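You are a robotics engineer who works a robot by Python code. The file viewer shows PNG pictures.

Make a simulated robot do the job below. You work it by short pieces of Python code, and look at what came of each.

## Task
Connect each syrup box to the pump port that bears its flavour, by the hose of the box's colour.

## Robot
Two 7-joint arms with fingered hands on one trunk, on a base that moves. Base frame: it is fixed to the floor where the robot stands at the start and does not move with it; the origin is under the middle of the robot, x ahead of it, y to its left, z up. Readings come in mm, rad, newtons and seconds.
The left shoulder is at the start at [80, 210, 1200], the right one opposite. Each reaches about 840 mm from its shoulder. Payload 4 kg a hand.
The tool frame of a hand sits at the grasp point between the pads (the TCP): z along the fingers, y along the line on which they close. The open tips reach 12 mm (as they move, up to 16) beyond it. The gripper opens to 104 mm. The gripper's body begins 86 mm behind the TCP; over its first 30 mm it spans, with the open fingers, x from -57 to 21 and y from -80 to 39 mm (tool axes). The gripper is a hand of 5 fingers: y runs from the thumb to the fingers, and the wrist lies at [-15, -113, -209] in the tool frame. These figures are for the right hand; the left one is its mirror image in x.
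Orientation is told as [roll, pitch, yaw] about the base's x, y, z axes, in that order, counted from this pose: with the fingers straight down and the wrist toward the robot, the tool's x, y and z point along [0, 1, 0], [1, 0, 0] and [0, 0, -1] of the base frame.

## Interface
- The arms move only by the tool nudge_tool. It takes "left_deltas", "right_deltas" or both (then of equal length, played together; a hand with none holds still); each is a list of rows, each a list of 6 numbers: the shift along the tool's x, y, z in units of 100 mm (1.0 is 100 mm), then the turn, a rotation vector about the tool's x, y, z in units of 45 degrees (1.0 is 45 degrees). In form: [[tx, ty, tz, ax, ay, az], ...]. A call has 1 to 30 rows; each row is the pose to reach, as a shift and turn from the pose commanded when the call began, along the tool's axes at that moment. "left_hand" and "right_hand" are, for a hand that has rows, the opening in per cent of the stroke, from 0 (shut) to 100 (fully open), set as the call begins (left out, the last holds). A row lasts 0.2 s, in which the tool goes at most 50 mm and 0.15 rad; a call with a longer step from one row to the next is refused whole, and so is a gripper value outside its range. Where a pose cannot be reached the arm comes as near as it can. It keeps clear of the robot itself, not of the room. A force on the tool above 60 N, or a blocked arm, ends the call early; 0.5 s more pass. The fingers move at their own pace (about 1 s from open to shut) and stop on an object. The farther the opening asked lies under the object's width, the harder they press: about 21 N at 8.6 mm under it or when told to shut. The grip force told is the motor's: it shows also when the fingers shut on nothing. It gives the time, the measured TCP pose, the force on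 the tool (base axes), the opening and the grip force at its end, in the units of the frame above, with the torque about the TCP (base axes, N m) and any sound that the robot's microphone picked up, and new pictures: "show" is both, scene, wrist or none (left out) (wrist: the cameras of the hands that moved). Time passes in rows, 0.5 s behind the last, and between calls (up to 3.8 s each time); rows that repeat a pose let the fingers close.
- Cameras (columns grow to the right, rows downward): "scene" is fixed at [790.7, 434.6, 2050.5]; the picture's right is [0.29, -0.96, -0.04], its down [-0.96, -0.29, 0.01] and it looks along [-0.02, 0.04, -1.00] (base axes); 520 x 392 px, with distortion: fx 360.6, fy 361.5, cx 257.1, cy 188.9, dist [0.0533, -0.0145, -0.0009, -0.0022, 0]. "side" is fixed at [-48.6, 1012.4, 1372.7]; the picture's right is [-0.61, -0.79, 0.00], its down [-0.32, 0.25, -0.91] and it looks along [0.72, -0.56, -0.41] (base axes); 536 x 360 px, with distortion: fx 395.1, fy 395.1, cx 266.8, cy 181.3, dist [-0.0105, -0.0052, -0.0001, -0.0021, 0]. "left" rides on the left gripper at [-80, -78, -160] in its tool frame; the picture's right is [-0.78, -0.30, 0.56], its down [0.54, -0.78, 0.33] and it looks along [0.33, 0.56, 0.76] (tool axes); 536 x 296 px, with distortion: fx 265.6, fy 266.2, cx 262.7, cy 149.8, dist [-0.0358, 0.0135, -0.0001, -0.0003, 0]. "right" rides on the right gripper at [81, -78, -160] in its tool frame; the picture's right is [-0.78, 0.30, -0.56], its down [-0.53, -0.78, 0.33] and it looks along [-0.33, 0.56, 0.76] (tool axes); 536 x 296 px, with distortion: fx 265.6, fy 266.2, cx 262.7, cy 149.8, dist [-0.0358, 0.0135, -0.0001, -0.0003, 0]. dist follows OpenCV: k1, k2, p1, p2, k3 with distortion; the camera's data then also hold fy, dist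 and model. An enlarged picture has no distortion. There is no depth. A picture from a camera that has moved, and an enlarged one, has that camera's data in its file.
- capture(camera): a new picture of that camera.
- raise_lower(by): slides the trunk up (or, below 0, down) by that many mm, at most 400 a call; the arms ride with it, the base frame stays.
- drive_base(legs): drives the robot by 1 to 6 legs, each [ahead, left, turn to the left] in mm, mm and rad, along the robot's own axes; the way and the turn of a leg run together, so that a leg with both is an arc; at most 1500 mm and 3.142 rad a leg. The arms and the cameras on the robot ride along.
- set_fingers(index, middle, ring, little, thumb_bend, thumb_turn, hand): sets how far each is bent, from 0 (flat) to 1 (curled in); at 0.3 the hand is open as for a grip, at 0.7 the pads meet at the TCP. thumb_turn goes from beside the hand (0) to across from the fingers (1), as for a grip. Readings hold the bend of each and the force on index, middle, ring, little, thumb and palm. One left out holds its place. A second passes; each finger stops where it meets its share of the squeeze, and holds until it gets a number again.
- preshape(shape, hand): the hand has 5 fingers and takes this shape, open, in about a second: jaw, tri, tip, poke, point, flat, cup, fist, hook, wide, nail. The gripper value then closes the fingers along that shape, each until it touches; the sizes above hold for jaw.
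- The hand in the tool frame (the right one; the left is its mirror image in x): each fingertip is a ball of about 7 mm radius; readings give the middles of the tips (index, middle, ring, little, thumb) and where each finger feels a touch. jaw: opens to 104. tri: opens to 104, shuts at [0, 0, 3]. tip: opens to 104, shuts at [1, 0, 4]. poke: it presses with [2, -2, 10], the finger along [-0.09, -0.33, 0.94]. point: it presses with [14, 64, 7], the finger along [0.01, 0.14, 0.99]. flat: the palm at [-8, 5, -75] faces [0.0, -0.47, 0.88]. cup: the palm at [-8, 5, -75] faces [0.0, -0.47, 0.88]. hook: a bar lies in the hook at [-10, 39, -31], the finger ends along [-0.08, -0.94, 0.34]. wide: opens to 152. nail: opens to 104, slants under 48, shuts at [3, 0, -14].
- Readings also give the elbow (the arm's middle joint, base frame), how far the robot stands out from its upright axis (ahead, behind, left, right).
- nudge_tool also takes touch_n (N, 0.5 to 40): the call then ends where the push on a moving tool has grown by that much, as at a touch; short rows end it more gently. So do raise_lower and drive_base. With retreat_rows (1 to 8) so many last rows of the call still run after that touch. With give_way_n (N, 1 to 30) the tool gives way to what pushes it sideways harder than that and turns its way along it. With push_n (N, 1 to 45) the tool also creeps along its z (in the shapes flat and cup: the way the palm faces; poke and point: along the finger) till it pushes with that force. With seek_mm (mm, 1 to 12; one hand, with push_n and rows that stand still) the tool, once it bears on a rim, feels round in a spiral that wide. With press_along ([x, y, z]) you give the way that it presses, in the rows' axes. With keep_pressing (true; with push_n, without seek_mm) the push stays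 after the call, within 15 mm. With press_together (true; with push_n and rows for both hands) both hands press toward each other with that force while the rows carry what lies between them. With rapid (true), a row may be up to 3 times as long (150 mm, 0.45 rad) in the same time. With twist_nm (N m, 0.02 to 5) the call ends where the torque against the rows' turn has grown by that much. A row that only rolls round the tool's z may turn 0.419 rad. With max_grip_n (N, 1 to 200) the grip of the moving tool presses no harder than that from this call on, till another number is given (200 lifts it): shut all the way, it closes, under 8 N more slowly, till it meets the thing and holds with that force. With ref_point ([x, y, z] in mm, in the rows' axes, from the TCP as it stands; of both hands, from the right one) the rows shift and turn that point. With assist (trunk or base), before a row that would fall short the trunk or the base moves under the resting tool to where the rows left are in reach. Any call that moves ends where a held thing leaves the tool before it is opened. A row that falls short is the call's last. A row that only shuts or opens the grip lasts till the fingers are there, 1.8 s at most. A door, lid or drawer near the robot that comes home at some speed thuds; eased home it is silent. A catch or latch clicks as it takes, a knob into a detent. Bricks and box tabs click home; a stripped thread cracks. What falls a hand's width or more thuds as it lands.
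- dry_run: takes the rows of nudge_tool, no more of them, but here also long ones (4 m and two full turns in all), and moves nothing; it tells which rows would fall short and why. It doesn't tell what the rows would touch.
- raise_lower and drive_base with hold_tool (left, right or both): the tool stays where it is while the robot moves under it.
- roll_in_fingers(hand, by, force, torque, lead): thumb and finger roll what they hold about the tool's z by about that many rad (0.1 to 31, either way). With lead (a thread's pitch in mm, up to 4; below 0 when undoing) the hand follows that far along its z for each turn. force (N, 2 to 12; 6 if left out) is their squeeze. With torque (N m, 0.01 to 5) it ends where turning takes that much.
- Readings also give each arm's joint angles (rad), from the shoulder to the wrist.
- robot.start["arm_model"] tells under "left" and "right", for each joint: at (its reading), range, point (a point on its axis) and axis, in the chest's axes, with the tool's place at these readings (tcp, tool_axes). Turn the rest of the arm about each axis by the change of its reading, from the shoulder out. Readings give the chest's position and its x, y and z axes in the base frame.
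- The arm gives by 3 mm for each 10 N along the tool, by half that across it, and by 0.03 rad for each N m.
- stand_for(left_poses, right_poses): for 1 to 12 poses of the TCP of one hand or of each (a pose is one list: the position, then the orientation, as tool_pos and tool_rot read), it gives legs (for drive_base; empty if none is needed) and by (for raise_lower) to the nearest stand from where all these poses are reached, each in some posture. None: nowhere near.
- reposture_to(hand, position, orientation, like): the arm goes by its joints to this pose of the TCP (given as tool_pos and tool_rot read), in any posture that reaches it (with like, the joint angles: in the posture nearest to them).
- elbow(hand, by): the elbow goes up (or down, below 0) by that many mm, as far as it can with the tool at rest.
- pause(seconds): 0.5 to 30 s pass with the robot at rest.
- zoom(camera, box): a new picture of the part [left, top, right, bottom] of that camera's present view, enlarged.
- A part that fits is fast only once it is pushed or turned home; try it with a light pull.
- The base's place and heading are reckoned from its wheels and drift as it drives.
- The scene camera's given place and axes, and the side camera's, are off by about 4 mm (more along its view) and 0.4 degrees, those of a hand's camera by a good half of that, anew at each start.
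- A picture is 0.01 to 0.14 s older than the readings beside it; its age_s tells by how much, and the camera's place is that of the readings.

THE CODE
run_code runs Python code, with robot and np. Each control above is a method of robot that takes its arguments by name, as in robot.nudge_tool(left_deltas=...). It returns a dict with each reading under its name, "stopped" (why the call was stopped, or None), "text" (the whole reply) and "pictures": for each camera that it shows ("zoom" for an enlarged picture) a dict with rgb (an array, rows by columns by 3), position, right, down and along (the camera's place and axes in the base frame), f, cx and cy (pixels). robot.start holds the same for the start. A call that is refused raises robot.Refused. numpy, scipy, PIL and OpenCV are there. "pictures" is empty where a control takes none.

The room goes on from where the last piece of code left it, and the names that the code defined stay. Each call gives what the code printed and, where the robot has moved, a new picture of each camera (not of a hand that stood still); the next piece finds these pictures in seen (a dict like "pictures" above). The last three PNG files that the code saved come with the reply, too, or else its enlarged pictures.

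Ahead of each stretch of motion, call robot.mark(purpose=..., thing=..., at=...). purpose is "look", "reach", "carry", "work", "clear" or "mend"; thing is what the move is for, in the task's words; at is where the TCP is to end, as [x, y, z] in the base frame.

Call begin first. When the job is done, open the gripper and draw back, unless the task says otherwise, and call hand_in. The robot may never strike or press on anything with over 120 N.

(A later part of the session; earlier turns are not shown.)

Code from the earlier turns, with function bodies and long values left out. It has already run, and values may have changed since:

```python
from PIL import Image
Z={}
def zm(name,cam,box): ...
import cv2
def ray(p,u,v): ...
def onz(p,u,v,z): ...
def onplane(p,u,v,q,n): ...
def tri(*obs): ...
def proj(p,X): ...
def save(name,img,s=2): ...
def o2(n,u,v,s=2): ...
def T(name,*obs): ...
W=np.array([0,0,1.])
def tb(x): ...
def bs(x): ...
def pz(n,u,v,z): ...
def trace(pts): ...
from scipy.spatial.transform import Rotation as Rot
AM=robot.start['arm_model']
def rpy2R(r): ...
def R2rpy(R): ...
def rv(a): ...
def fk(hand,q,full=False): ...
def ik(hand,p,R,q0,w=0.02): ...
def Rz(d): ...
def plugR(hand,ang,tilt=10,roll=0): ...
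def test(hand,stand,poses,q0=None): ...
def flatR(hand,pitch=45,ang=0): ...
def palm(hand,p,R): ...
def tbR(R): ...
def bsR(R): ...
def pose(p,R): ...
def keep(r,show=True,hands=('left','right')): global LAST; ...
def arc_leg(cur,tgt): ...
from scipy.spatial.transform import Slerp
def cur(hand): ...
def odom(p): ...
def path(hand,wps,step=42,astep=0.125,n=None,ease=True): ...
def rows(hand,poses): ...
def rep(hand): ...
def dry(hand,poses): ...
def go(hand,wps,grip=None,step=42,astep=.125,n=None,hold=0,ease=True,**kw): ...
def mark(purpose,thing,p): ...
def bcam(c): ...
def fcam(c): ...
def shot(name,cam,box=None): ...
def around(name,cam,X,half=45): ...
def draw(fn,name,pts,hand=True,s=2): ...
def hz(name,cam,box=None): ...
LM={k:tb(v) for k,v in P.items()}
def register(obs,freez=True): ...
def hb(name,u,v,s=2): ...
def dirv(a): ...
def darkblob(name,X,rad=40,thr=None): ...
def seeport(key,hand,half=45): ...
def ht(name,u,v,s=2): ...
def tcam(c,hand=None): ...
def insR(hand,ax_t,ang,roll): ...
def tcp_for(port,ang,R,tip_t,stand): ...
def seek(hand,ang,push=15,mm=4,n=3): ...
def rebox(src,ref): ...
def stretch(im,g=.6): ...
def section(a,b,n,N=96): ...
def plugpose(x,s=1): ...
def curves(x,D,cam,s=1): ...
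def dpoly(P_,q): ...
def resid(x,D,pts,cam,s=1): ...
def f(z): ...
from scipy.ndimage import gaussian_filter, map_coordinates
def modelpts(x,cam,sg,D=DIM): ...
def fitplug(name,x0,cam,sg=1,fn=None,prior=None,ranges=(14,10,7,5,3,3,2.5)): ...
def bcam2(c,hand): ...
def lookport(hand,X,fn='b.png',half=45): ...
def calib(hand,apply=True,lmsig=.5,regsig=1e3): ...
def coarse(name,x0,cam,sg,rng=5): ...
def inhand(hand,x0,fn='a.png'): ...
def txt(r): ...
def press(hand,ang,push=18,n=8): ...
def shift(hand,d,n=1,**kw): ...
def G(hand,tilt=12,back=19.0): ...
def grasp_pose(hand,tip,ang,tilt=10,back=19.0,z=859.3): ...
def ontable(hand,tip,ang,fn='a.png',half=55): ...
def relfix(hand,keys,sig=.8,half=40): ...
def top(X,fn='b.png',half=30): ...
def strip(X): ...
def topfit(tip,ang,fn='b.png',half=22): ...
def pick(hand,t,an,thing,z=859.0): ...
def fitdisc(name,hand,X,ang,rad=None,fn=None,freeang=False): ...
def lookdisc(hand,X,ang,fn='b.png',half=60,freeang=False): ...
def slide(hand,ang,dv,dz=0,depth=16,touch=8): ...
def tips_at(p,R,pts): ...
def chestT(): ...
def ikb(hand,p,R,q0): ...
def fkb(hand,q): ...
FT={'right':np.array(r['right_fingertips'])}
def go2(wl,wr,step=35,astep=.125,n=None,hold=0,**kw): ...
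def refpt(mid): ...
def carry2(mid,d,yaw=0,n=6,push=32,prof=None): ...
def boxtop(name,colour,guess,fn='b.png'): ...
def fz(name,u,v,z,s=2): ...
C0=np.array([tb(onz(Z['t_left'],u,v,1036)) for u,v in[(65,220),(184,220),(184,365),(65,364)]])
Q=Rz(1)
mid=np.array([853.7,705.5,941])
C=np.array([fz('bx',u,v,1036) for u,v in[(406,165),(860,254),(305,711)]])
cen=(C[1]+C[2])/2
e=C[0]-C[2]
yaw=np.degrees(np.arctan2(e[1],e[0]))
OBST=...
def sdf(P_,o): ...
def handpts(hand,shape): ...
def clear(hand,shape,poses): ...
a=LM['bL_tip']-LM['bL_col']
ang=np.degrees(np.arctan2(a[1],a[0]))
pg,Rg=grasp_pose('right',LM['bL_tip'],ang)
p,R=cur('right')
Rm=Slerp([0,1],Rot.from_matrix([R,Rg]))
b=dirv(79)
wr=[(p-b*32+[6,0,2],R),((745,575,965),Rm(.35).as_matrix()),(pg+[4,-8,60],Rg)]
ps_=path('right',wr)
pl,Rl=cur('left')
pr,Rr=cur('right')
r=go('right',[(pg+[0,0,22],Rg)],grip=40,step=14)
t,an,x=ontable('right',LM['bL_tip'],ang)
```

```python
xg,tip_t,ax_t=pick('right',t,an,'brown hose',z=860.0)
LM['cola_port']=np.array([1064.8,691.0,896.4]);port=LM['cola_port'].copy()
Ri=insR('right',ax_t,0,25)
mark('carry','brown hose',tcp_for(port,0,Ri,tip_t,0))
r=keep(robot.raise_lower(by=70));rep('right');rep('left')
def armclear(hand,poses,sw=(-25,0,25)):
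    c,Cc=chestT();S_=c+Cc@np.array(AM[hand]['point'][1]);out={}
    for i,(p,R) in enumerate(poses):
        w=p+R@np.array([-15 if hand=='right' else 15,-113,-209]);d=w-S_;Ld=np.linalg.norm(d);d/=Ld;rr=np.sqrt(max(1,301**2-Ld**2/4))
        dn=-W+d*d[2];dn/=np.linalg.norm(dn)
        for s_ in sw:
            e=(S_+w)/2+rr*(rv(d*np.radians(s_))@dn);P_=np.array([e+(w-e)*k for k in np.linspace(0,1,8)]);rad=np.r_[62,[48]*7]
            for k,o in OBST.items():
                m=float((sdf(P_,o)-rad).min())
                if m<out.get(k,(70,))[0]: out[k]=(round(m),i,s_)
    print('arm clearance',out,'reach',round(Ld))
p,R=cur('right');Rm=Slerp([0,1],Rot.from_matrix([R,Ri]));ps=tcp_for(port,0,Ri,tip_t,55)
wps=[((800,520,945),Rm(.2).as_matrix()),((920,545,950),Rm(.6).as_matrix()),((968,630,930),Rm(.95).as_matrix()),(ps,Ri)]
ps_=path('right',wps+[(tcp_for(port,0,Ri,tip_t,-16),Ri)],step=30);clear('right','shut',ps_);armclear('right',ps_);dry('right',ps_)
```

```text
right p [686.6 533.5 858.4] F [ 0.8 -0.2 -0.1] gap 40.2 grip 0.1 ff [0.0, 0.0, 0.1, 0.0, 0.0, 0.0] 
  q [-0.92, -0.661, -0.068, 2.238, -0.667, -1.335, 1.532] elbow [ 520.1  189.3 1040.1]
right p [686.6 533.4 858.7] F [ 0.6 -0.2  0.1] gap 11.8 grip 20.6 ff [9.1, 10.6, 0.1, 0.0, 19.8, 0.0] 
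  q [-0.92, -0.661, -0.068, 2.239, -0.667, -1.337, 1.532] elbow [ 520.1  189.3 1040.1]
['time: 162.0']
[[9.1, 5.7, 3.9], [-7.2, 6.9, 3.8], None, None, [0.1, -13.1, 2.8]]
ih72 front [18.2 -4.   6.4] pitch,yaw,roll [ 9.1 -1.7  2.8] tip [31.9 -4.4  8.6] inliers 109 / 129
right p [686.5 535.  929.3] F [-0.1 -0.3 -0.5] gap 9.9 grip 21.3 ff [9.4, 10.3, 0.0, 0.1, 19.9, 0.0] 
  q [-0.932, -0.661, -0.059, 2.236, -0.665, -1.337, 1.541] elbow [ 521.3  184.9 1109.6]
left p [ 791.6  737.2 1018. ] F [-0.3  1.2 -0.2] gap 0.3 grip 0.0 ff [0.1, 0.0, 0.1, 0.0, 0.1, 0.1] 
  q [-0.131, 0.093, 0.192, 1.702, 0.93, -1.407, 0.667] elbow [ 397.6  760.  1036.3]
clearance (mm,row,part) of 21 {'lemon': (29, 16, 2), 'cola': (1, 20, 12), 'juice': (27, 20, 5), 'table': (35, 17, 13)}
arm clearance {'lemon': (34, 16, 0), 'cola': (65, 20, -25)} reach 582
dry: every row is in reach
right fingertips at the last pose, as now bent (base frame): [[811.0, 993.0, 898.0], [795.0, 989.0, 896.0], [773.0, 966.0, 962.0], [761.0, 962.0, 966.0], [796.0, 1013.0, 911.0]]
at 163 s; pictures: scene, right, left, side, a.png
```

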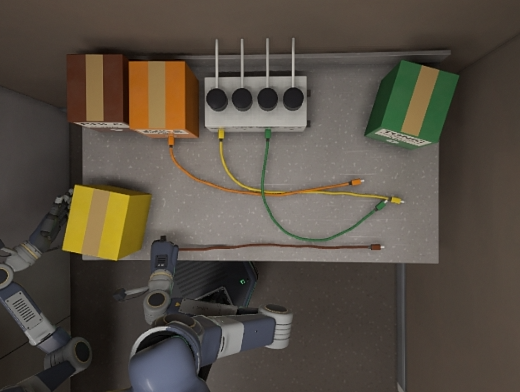

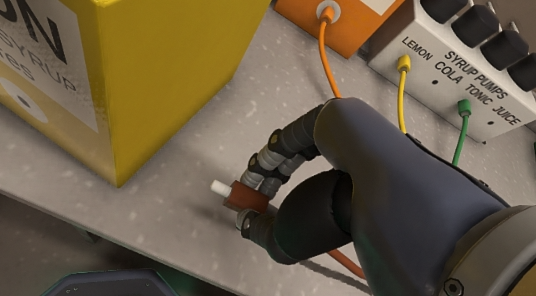

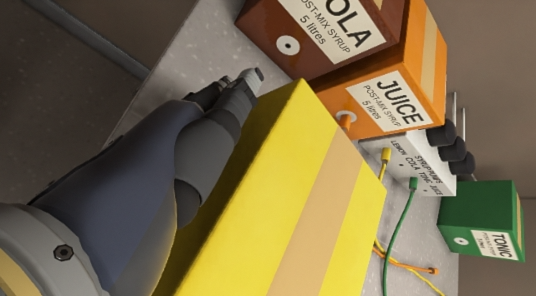

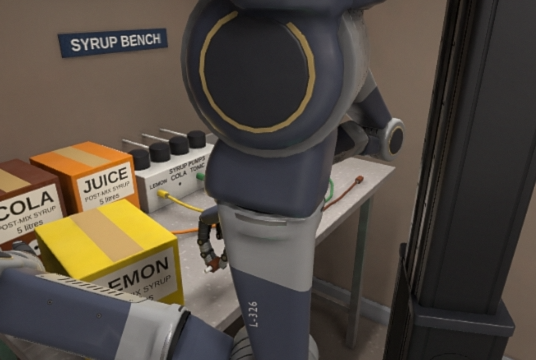

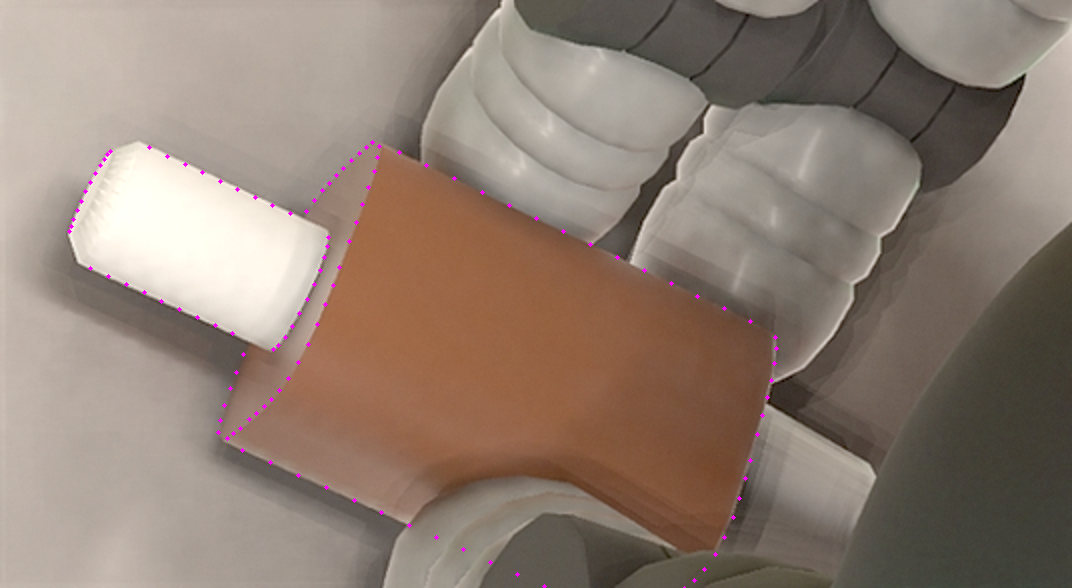

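```python
xg,tip_t,ax_t=inhand('right',xg)
ROLL=30;Ri=insR('right',ax_t,0,ROLL);Rm=Slerp([0,1],Rot.from_matrix([R,Ri]));ps=tcp_for(port,0,Ri,tip_t,55)
wps=[((800,520,945),Rm(.2).as_matrix()),((920,545,950),Rm(.6).as_matrix()),((970,635,930),Rm(.95).as_matrix()),(ps,Ri)]
ps_=path('right',wps+[(tcp_for(port,0,Ri,tip_t,-16),Ri)],step=30);clear('right','shut',ps_);armclear('right',ps_)
r=go('right',wps,step=28,astep=.11);txt(r)
xg,tip_t,ax_t=inhand('right',xg)
x=lookdisc('right',port,0)
p,R=cur('right');print('tip',p+R@tip_t,'axis',R@ax_t*100)
```

```text
ih73 front [18.5 -3.7  7.1] pitch,yaw,roll [ 9.4 -0.8  1.6] tip [32.1 -3.9  9.4] inliers 102 / 129
clearance (mm,row,part) of 21 {'lemon': (30, 16, 2), 'cola': (1, 20, 12), 'juice': (22, 20, 5), 'table': (34, 17, 13)}
arm clearance {'lemon': (33, 17, 0), 'cola': (67, 20, -25)} reach 568
right p [977.3 685.7 899.7] F [-0.1 -0.5 -0.7] gap 9.8 grip 20.7 ff [9.4, 10.1, 0.0, 0.1, 19.3, 0.0] 
  q [-0.581, 0.747, 0.663, 0.981, -0.611, -1.548, 2.149] elbow [ 656.8  552.2 1102.6]
['time: 168.0']
ih74 front [18.5 -3.8  7.5] pitch,yaw,roll [10.3 -1.4  0.3] tip [32.1 -4.1 10. ] inliers 100 / 130
lp75 blob 261.6 147.4 [ 32  52 558] at z: [1065.5  691.6  896.4]
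lp75 disc [1065.7, 691.57, 896.85, 19.27, -0.0] rms 0.21 120
tip [1010.7  691.2  897.8] axis [100.    1.6  -0.1]
at 168 s; pictures: scene, right, side, a.png, b.png
```

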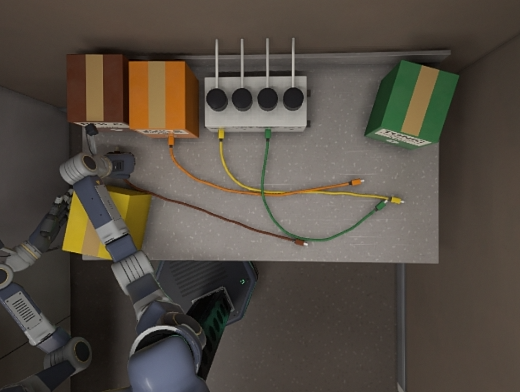

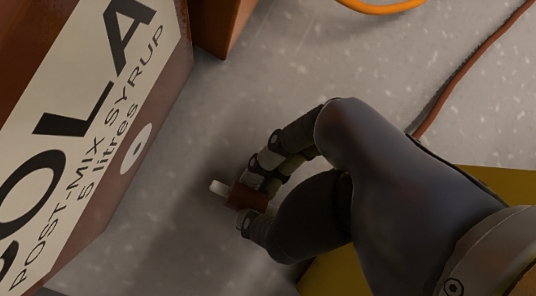

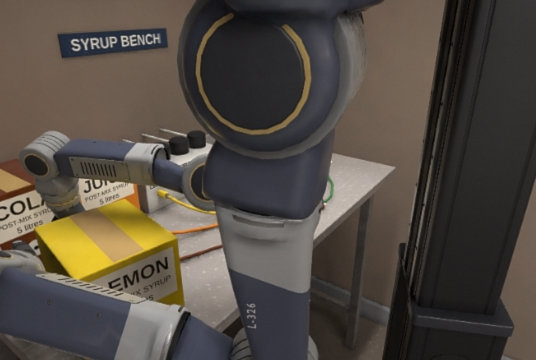

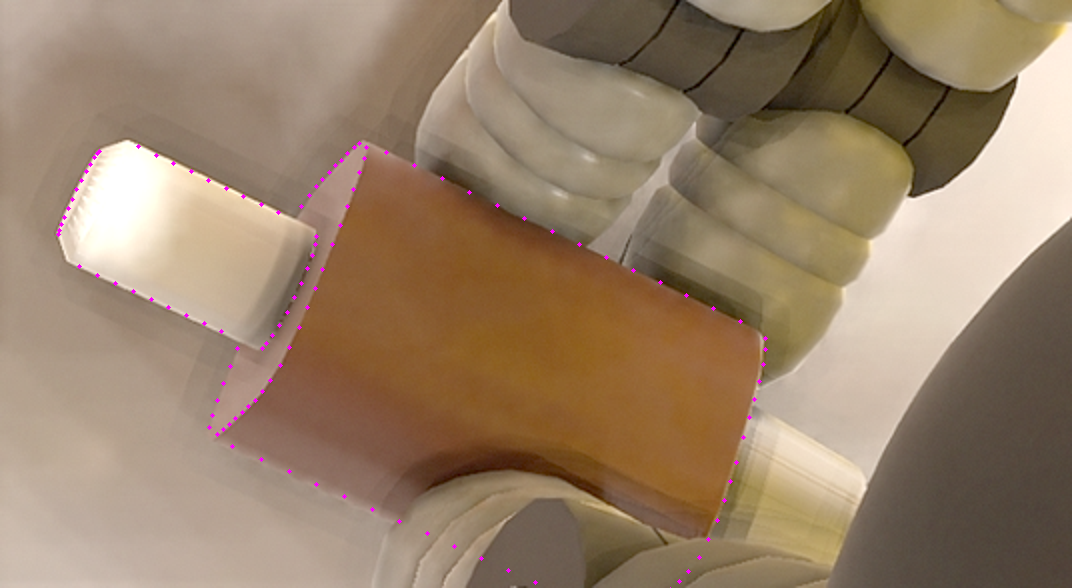

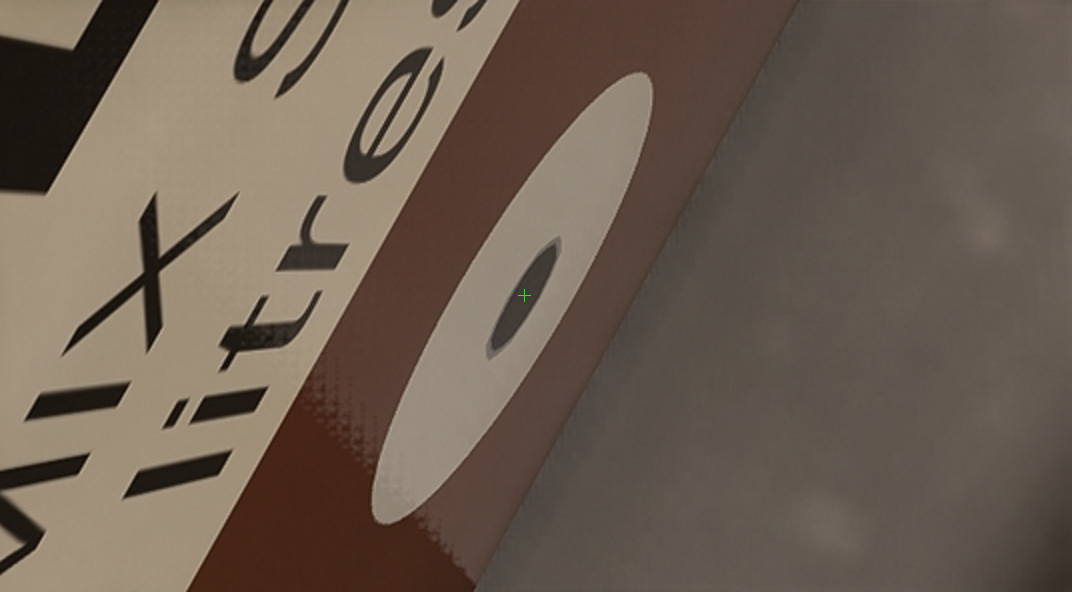

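```python
portc=x[:3].copy();Ri=insR('right',ax_t,0,ROLL)
r=go('right',[(tcp_for(portc,0,Ri,tip_t,22),Ri),(tcp_for(portc,0,Ri,tip_t,3),Ri)],step=18)
p,R=cur('right');print('tip',p+R@tip_t,'axis',R@ax_t*100)
top(port)
around('lv','left',port,30);save('c.png',stretch(Z['lv']['rgb'],.8),2)
```

```text
right p [1029.1  687.5  898.5] F [ 0.4 -0.3 -0.2] gap 9.8 grip 21.0 ff [9.5, 10.1, 0.0, 0.0, 19.4, 0.1] 
  q [-0.419, 0.894, 0.635, 0.71, -0.654, -1.445, 2.159] elbow [ 701.7  560.6 1137.1]
tip [1062.5  692.4  896.6] axis [100.    0.   -0.2]
at 169 s; pictures: scene, right, side, b.png, c.png
```

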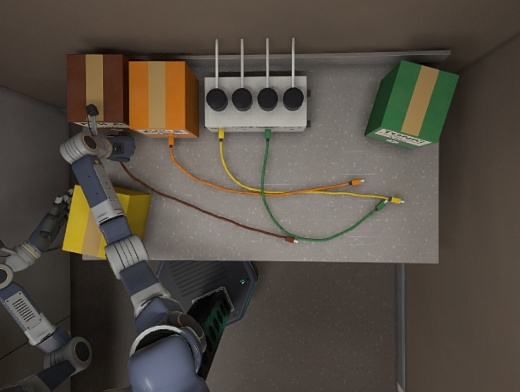

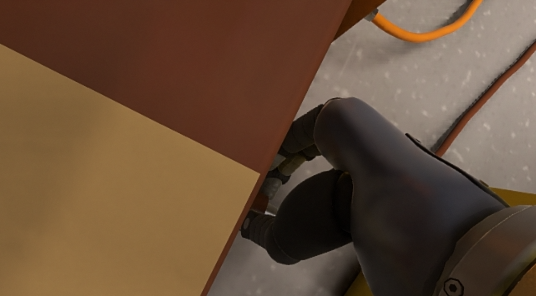

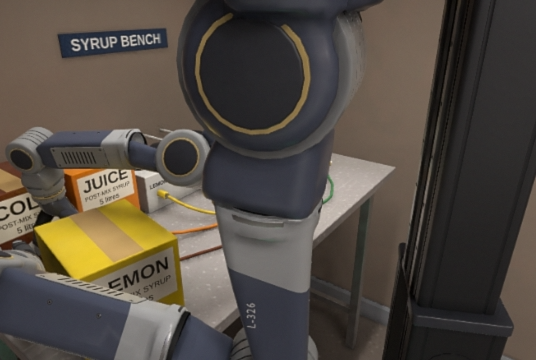

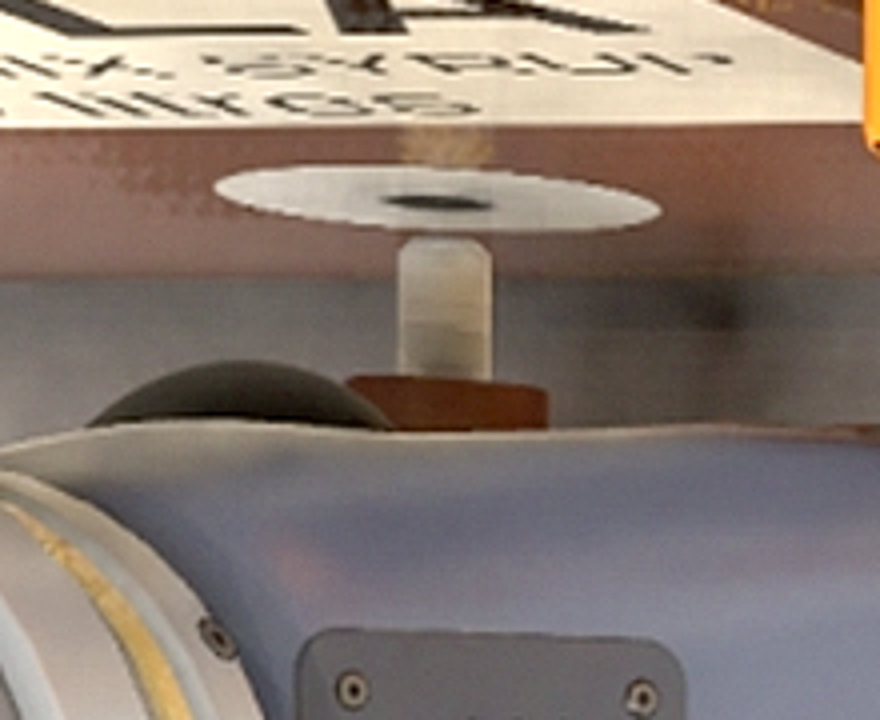

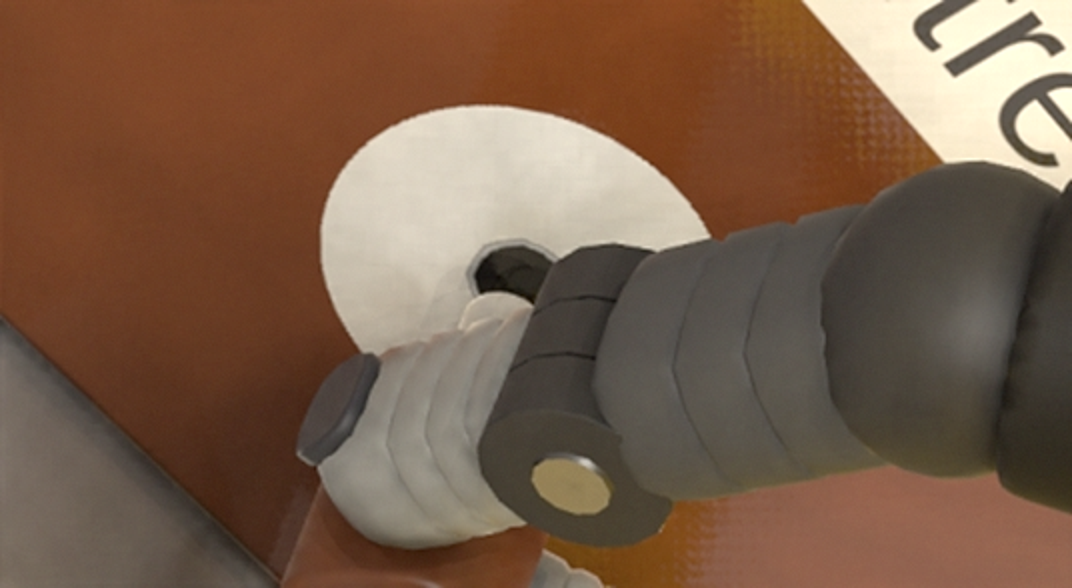

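```python
c=bcam2(Z['lv'],'left');o,d=ray(c,(515+.5)/2-.5,(278+.5)/2-.5);X=o+d*((port-o)@d);print(X-port)
im=np.array(Image.fromarray(stretch(Z['lv']['rgb'],.8).astype(np.uint8)).resize((2144,1184),Image.BICUBIC));tt=np.linspace(0,2*np.pi,40)
for du,rr,col in((0,5.3,(0,255,0)),(-3.2,2.8,(255,0,255)),(-4.3,3.93,(255,0,0))):
    for u_,v_ in (proj(c,X+np.c_[du+0*tt,rr*np.cos(tt),rr*np.sin(tt)])+.5)*4-.5: cv2.circle(im,(int(u_),int(v_)),2,col,-1)
Image.fromarray(im[400:800,750:1300]).resize((1100,800)).save('a.png')
print((proj(c,X+[0,0,1])-proj(c,X))*8,(proj(c,X+[0,1,0])-proj(c,X))*8,(proj(c,X+[1,0,0])-proj(c,X))*8)
```

```text
[ 0.3  3.3 -1.6]
[ 31.1 -19.1] [-29.6 -30.4] [ 11.9 -31.3]
at 169 s; pictures: a.png
```

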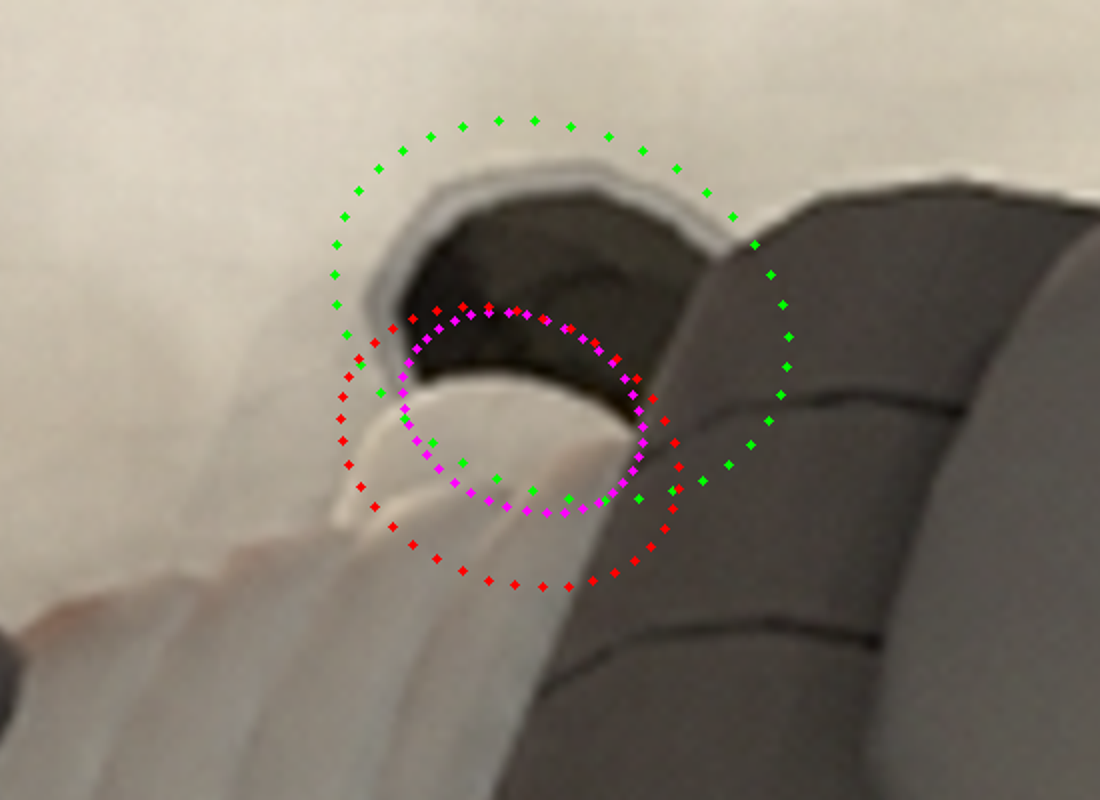

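```python
mark('work','brown hose',cur('right')[0]+[17,0,0])
p0_=cur('right')[0]
r=slide('right',0,.3,.8)
if (cur('right')[0]-p0_)[0]>9:
    r=press('right',7,19,9)
top(port)
```

```text
STOPPED: stopped in row 9 (right hand): the force on the tool changed by as much as was asked; the commanded pose now lies on the row's line, as far along as the tool got
right p [1041.6  685.9  898.8] F [-3.2 -0.8  0.3] gap 9.8 grip 21.2 ff [9.8, 9.9, 0.0, 0.1, 20.0, 0.0] 
  q [-0.372, 0.941, 0.625, 0.618, -0.667, -1.417, 2.168] elbow [ 715.8  559.1 1147.9]
['time: 172.0', "stopped in row 9 (right hand): the force on the tool changed by as much as was asked; the commanded pose now lies on the row's line, as far along as the tool got"]
went 12.549431670971671
right p [1048.7  687.6  898. ] F [-17.6  -5.    3.9] gap 9.9 grip 20.8 ff [11.9, 12.0, 0.0, 0.1, 21.3, 0.0] 
  q [-0.321, 0.997, 0.611, 0.497, -0.681, -1.384, 2.187] elbow [ 734.1  558.  1158.4]
['time: 174.1', 'heard: snap']
mean F [-12.9  -3.5   2.5] [[9.0, 5.9, 4.0], [-7.7, 5.7, 4.2], None, None, [-0.5, -12.3, 2.8]]
at 174 s; pictures: scene, right, side, b.png
```

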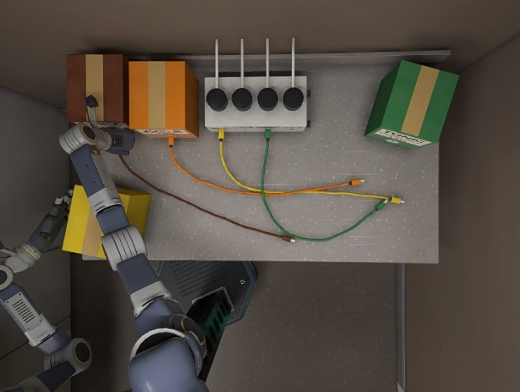

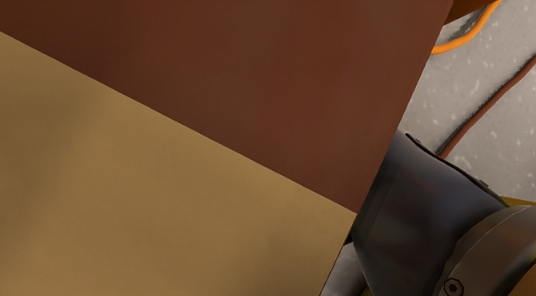

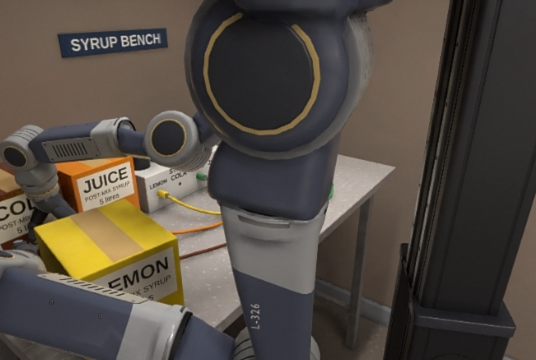

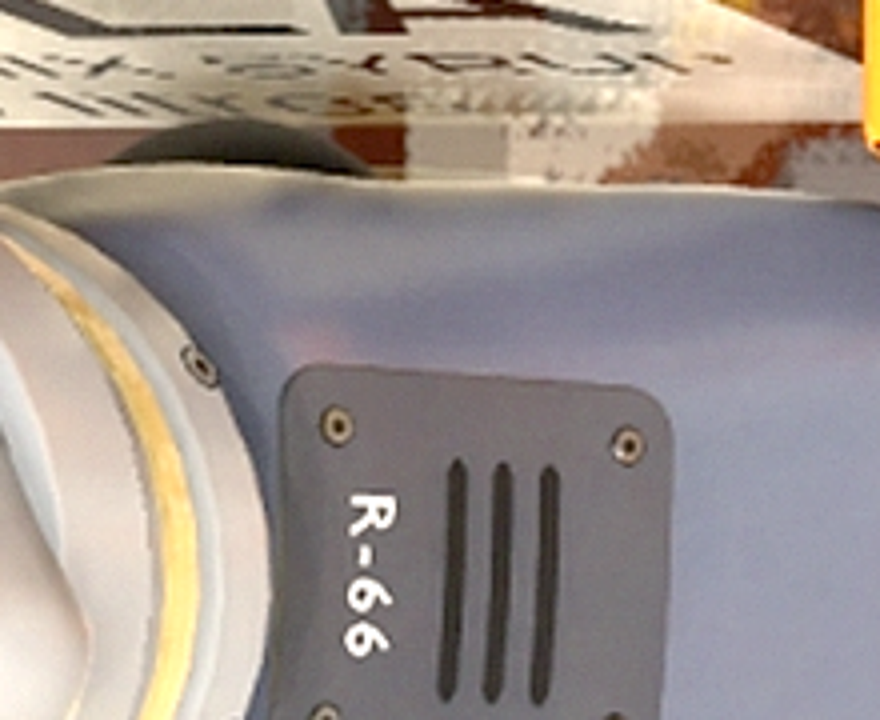

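```python
r=press('right',187,3,8)
mark('clear','brown hose',[900,560,985])
r=keep(robot.nudge_tool(right_deltas=[[0]*6],right_hand=40));txt(r)
cen=np.array([780.8,690.2,0]);yaw=-10.8;a=dirv(yaw);b=dirv(yaw+90)
FR,FL=flatR('right',45,yaw),flatR('left',40,yaw)
pR=palm('right',cen-a*45-b*79.3+[0,0,962],FR);pL=palm('left',cen-a*45+b*79.3+[0,0,962],FL);print(pR,pL)
print(tips_at(pR,FR,FT['right']).tolist(),tips_at(pL,FL,FT['left']).tolist())
p,R=cur('right');Rm=Slerp([0,1],Rot.from_matrix([R,FR]))
wps=[(p+[-16,-14,34],R),((975,590,960),Rm(.1).as_matrix()),((900,510,985),Rm(.55).as_matrix()),(pR-b*135+[30,0,35],FR)]
ps_=path('right',wps,step=32,astep=.13);clear('right','tri',ps_[1:]);armclear('right',ps_);clear('right','triwide',ps_[-1:])
dry('right',path('right',wps+[(pR,FR),(pR+[125,28,0],FR)]));dry('left',path('left',[(pL,FL),(pL+[125,28,0],FL)]))
```

```text
right p [1046.1  686.9  897.9] F [ 3.7 -0.9 -1.1] gap 9.9 grip 21.0 ff [10.2, 10.3, 0.0, 0.1, 19.6, 0.1] 
  q [-0.363, 0.949, 0.618, 0.6, -0.668, -1.407, 2.175] elbow [ 718.8  560.4 1147.9]
['time: 175.9']
mean F [ 1.6 -0.8 -0. ] [[8.8, 6.2, 4.2], [-7.9, 5.3, 4.4], None, None, [-0.2, -12.1, 3.0]]
['time: 178.3']
[761.6 682.9 945.8] [766.9 703.8 948.3]
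[[808.0, 607.0, 902.0], [800.0, 612.0, 880.0], [779.0, 623.0, 873.0], [744.0, 628.0, 875.0], [800.0, 609.0, 960.0]] [[841.0, 754.0, 910.0], [834.0, 753.0, 885.0], [813.0, 754.0, 877.0], [780.0, 762.0, 877.0], [828.0, 759.0, 968.0]]
clearance (mm,row,part) of 14 {'lemon': (38, 13, 14), 'cola': (14, 0, 12), 'juice': (15, 1, 15), 'table': (55, 0, 13)}
arm clearance {'lemon': (48, 3, 25)} reach 237
clearance (mm,row,part) of 1 {'lemon': (24, 0, 14)}
dry: every row is in reach
right fingertips at the last pose, as now bent (base frame): [[661.0, 962.0, 939.0], [650.0, 960.0, 927.0], [601.0, 916.0, 957.0], [592.0, 910.0, 952.0], [616.0, 982.0, 969.0]]
dry: every row is in reach
left fingertips at the last pose, as now bent (base frame): [[692.0, 1066.0, 914.0], [685.0, 1065.0, 890.0], [663.0, 1062.0, 880.0], [630.0, 1058.0, 879.0], [675.0, 1065.0, 966.0]]
at 178 s; pictures: scene, right, side
```

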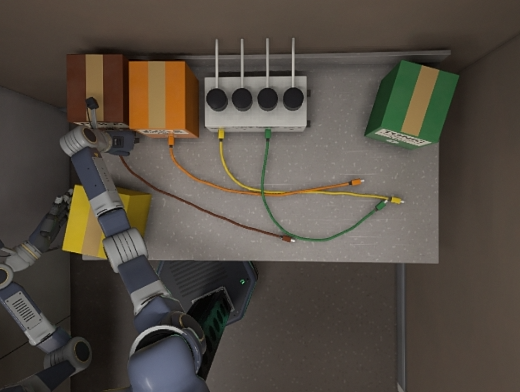

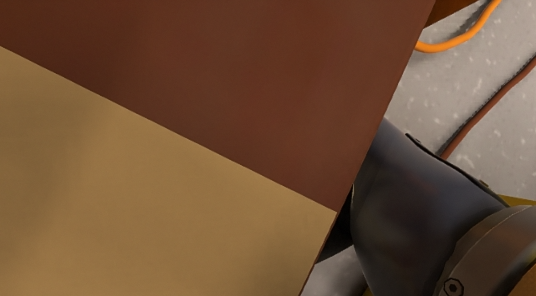

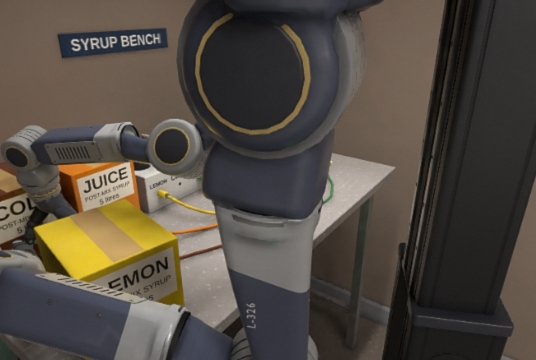

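```python
wps=[(p+[-20,-6,36],R),((975,625,960),Rm(.05).as_matrix()),((905,520,985),Rm(.5).as_matrix()),(pR-b*140+[40,0,35],FR)]
ps_=path('right',wps,step=32,astep=.13);clear('right','tri',ps_[1:]);armclear('right',ps_)
r=go('right',wps,step=32,astep=.13)
mark('reach','lemon box',pR)
r=keep(robot.preshape(shape='flat',hand='right'))
r=go2([(pL+b*35+[8,0,25],FL),(pL+b*19,FL)],[(pR-b*60+[10,0,10],FR),(pR-b*19,FR)],step=28)
top(LM['cola_port'])
```

```text
clearance (mm,row,part) of 14 {'lemon': (30, 4, 4), 'cola': (15, 0, 12), 'juice': (22, 0, 5), 'table': (54, 0, 13)}
arm clearance {'lemon': (46, 3, 25)} reach 236
right p [773.3 545.1 981.5] F [-0.7  0.1 -0.2] gap 41.0 grip 0.0 ff [0.1, 0.0, 0.1, 0.0, 0.0, 0.1] 
  q [-0.36, -0.808, -0.08, 2.208, -0.635, -0.668, 2.756] elbow [ 400.6  217.2 1141.8]
left p [769.5 721.4 946.8] F [ 0.5 -1.2 -0.1] gap 0.3 grip 0.2 ff [0.0, 0.1, 0.0, 0.0, 0.0, 0.0] 
  q [-0.157, -0.024, 0.164, 1.618, 0.906, -1.262, 0.595] elbow [ 364.5  753.7 1036.3]
right p [756.6 662.7 943.8] F [-0.6 -0.8 -0.1] gap 0.3 grip 0.1 ff [0.0, 0.0, 0.1, 0.0, 0.0, 0.1] 
  q [0.265, -0.618, -0.735, 1.895, -0.984, -0.695, 2.751] elbow [ 383.9  337.3 1102. ]
['time: 184.6']
at 185 s; pictures: scene, right, left, side, b.png
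```

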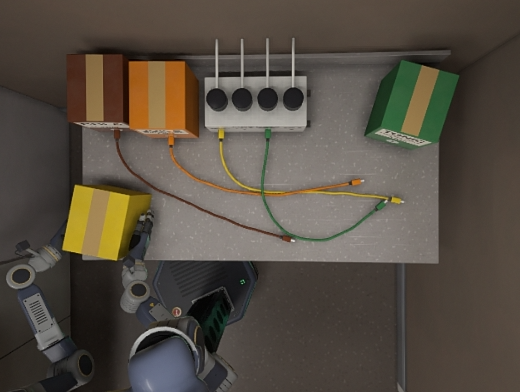

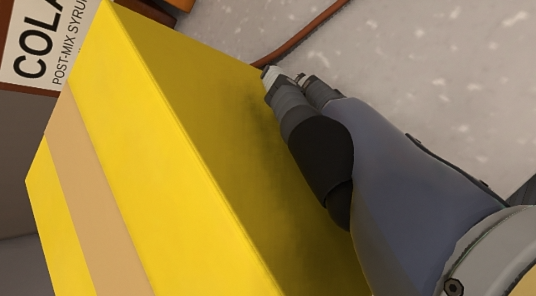

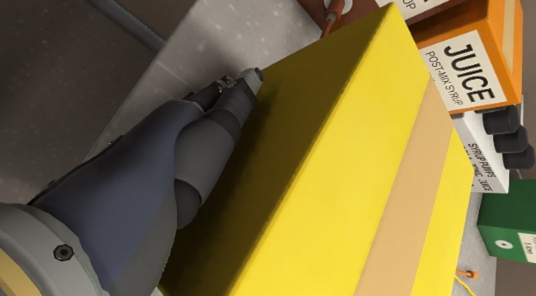

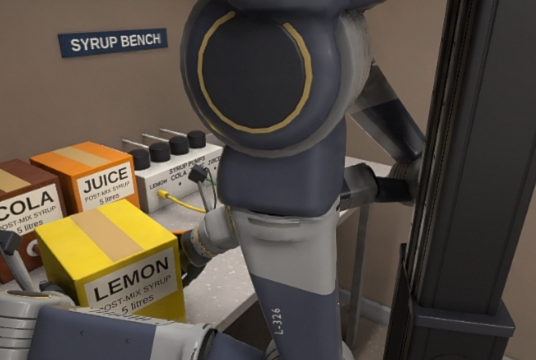

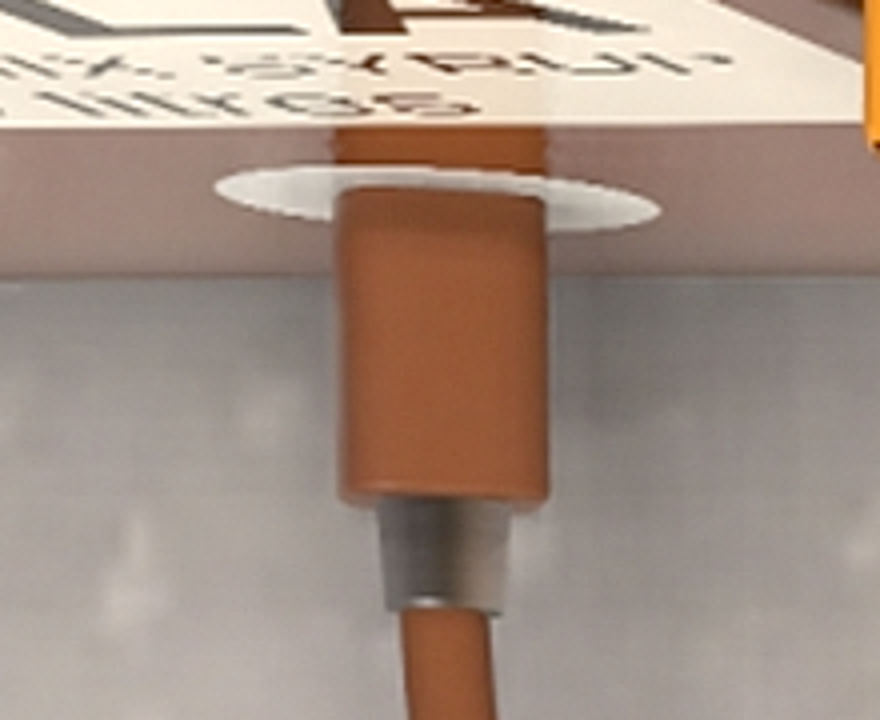

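```python
mid=np.array([780.8,690.2,941])
r=keep(robot.nudge_tool(left_deltas=[[0]*6]*8,right_deltas=[[0]*6]*8,push_n=42,press_together=True,ref_point=refpt(mid)));rep('left');rep('right');txt(r)
mark('carry','lemon box',cur('right')[0]+[122,28,0])
for h in('left','right'):
    p,R=cur(h);dry(h,path(h,[(p+[135,30,0],R)]))
r=carry2(mid,[98,26,0],yaw=-2,n=11,push=44)
def boxpose(fn='b.png',guess=None,yaw0=-12):
    around('bx','scene',[guess[0],guess[1],1036],62);c=fcam(Z['bx']);im=Z['bx']['rgb'].astype(float)
    Gm=np.sqrt(sum(gaussian_filter(im[...,k],1.2,order=(0,1))**2+gaussian_filter(im[...,k],1.2,order=(1,0))**2 for k in range(3)));Gm=np.minimum(Gm,12)
    t_=np.linspace(-.9,.9,25);o_=np.ones(25)
    E=np.vstack([np.c_[94.3*t_,79.3*o_],np.c_[94.3*o_,79.3*t_],np.c_[-94.3*o_,79.3*t_],np.c_[94.3*t_,-79.3*o_],np.c_[94.3*t_,23.7*o_],np.c_[94.3*t_,-23.7*o_]])
    def pts(x): return proj(c,np.c_[E,np.zeros(len(E))]@Rz(x[2]).T+[x[0],x[1],1036])
    def score(x,G_): uv=pts(x);return -map_coordinates(G_,[uv[:,1],uv[:,0]],order=1).mean()
    G2=gaussian_filter(Gm,2.5)
    x=min(([guess[0]+i,guess[1]+j,yaw0+k] for i in range(-30,31,3) for j in range(-24,25,3) for k in range(-8,9,2)),key=lambda x:score(x,G2))
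    from scipy.optimize import minimize
    x=minimize(score,x,args=(Gm,),method='Nelder-Mead',options=dict(initial_simplex=np.array(x)+np.vstack([np.zeros(3),np.diag([1.5,1.5,1])]))).x
    v=np.array(Image.fromarray(Z['bx']['rgb']).resize((1040,784),Image.BICUBIC))
    for u_,v_ in (pts(x)+.5)*2-.5: cv2.circle(v,(int(u_),int(v_)),2,(255,0,255),-1)
    Image.fromarray(v).save(fn);print('box',x,'from start',x[:2]-C0.mean(0)[:2],round(float(np.linalg.norm(x[:2]-C0.mean(0)[:2])),1));return x
bx=boxpose(guess=(870,712))
```

```text
left p [766.4 713.2 947.6] F [12.7 37.  -4.5] gap 96.1 grip 0.0 ff [0.4, 0.7, 2.9, 3.7, 31.1, 0.0] 
  q [-0.173, -0.058, 0.147, 1.641, 0.916, -1.22, 0.63] elbow [ 353.1  750.7 1038.8]
right p [760.9 676.4 947. ] F [-10.5 -33.4   5.8] gap 96.2 grip 0.2 ff [0.7, 0.5, 0.2, 0.2, 32.4, 0.0] 
  q [0.316, -0.578, -0.819, 1.861, -1.019, -0.738, 2.798] elbow [ 392.1  347.8 1095. ]
['time: 186.7']
dry: every row is in reach
left fingertips at the last pose, as now bent (base frame): [[701.0, 1055.0, 914.0], [696.0, 1055.0, 889.0], [675.0, 1051.0, 879.0], [641.0, 1047.0, 877.0], [684.0, 1054.0, 963.0]]
dry: every row is in reach
right fingertips at the last pose, as now bent (base frame): [[713.0, 926.0, 907.0], [707.0, 924.0, 884.0], [684.0, 921.0, 876.0], [651.0, 916.0, 877.0], [702.0, 924.0, 962.0]]
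STOPPED: stopped in row 4 (right hand): the force on the tool passed its limit at 76 N (the readings are from after the stop); the commanded pose is now the measured one
left p [780.9 715.2 945.1] F [0.4 3.1 0.6] gap 0.0 grip 0.0 ff [0.0, 0.0, 0.0, 0.1, 2.8, 0.0] 
  q [-0.168, -0.023, 0.138, 1.597, 0.915, -1.204, 0.637] elbow [ 362.3  752.1 1037.5]
right p [772.7 674.4 945.6] F [-4.  -6.3 -0.8] gap 0.0 grip 0.1 ff [0.0, 1.7, 0.2, 0.0, 4.0, 0.0] 
  q [0.356, -0.555, -0.836, 1.845, -1.011, -0.745, 2.803] elbow [ 397.1  353.3 1091.6]
['time: 187.8', 'stops so far: 1, the hardest at 76 N', 'stopped in row 4 (right hand): the force on the tool passed its limit at 76 N (the readings are from after the stop); the commanded pose is now the measured one']
box [847.  736.6 -11.3] from start [-98.1  24. ] 101.0
at 188 s; hardest force stop 76 N; pictures: scene, right, left, side, b.png
```

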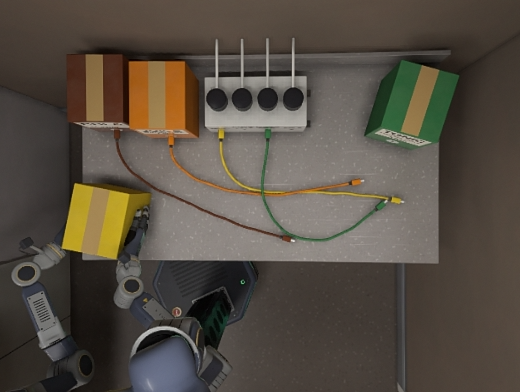

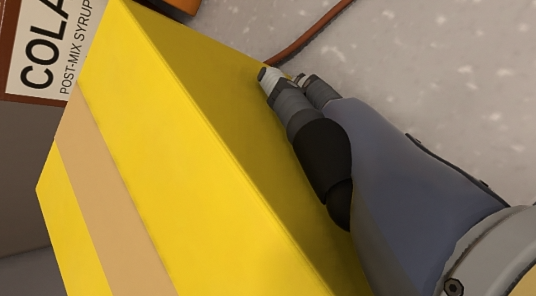

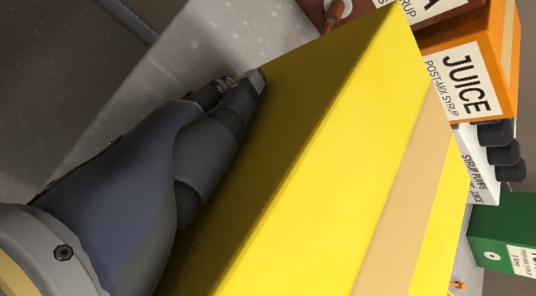

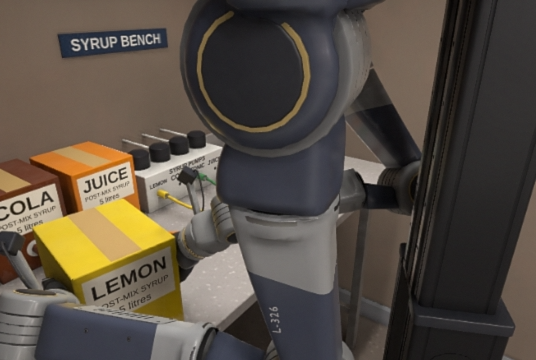

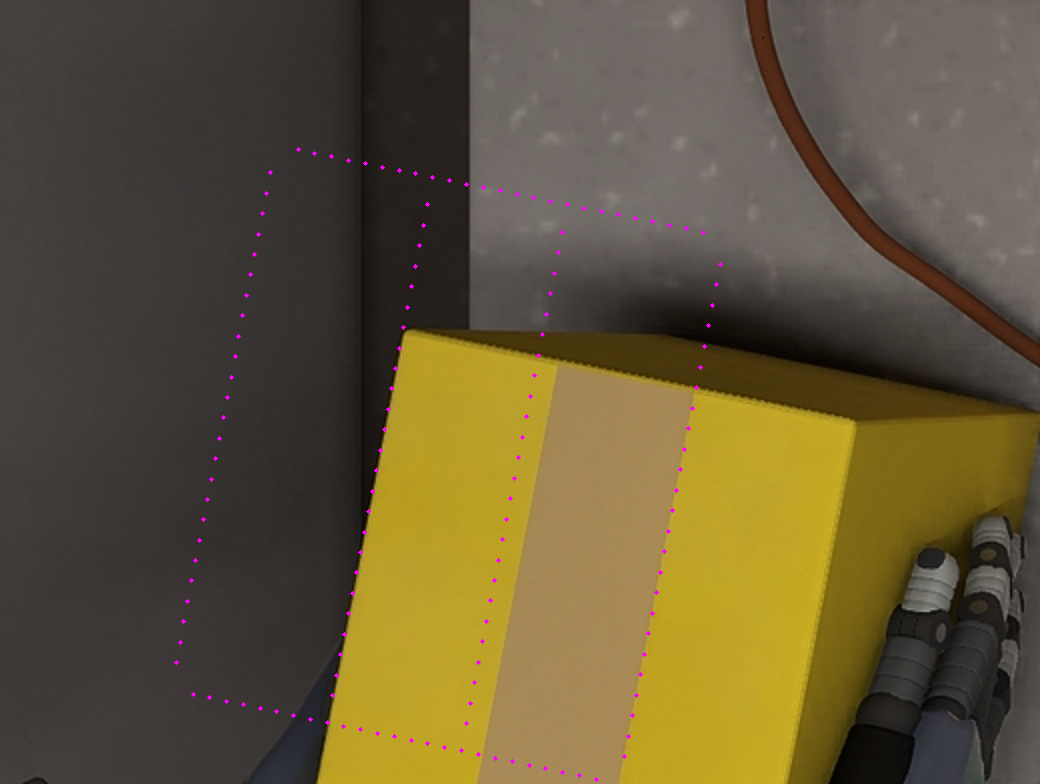

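```python
bx=boxpose(guess=(786,691))
mid=np.array([bx[0],bx[1],941])
mark('carry','lemon box',cur('right')[0]+[117,18,0])
r=keep(robot.nudge_tool(left_deltas=[[0]*6]*6,right_deltas=[[0]*6]*6,push_n=34,press_together=True,ref_point=refpt(mid)));rep('left');rep('right');txt(r)
n=14;v=np.r_[.3,.6,np.ones(n-4),.6,.3]
r=carry2(mid,[85,10,1],yaw=0,push=34,prof=np.cumsum(v)/v.sum())
bx=boxpose(guess=(bx[0]+(55 if not r['stopped'] else 10),bx[1]+5))
```

```text
box [784.9 693.  -11.3] from start [-160.1  -19.5] 161.3
left p [777.1 712.4 947. ] F [10.1 27.9 -8.6] gap 95.8 grip 0.1 ff [0.2, 0.8, 2.1, 3.3, 22.5, 0.0] 
  q [-0.169, -0.023, 0.138, 1.593, 0.922, -1.204, 0.641] elbow [ 362.3  752.1 1037.5]
right p [772.3 676.4 945.6] F [-14.8 -37.9   0.7] gap 0.0 grip 0.1 ff [0.9, 4.1, 1.4, 1.2, 21.3, 0.0] 
  q [0.349, -0.545, -0.829, 1.838, -0.993, -0.735, 2.798] elbow [ 401.3  351.5 1087.6]
['time: 189.5', 'stops so far: 1, the hardest at 76 N']
STOPPED: stopped in row 4 (right hand): the force on the tool passed its limit at 74 N (the readings are from after the stop); the commanded pose is now the measured one
left p [784.9 716.3 944.3] F [-1.8  2.6  1. ] gap 95.8 grip 0.0 ff [0.1, 0.0, 0.7, 2.4, 0.0, 0.0] 
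  q [-0.164, -0.003, 0.134, 1.574, 0.915, -1.197, 0.641] elbow [ 369.1  755.4 1037.7]
right p [778.  677.2 941.8] F [-5.3 -7.2  1.8] gap 96.2 grip 0.1 ff [0.5, 0.0, 2.5, 1.8, 3.6, 0.0] 
  q [0.36, -0.539, -0.822, 1.827, -0.995, -0.716, 2.801] elbow [ 400.8  356.  1086.4]
['time: 190.8', 'stops so far: 2, the hardest at 76 N', 'stopped in row 4 (right hand): the force on the tool passed its limit at 74 N (the readings are from after the stop); the commanded pose is now the measured one']
box [787.7 694.6 -11.5] from start [-157.3  -17.9] 158.3
at 191 s; hardest force stop 74 N; pictures: scene, right, left, side, b.png
```

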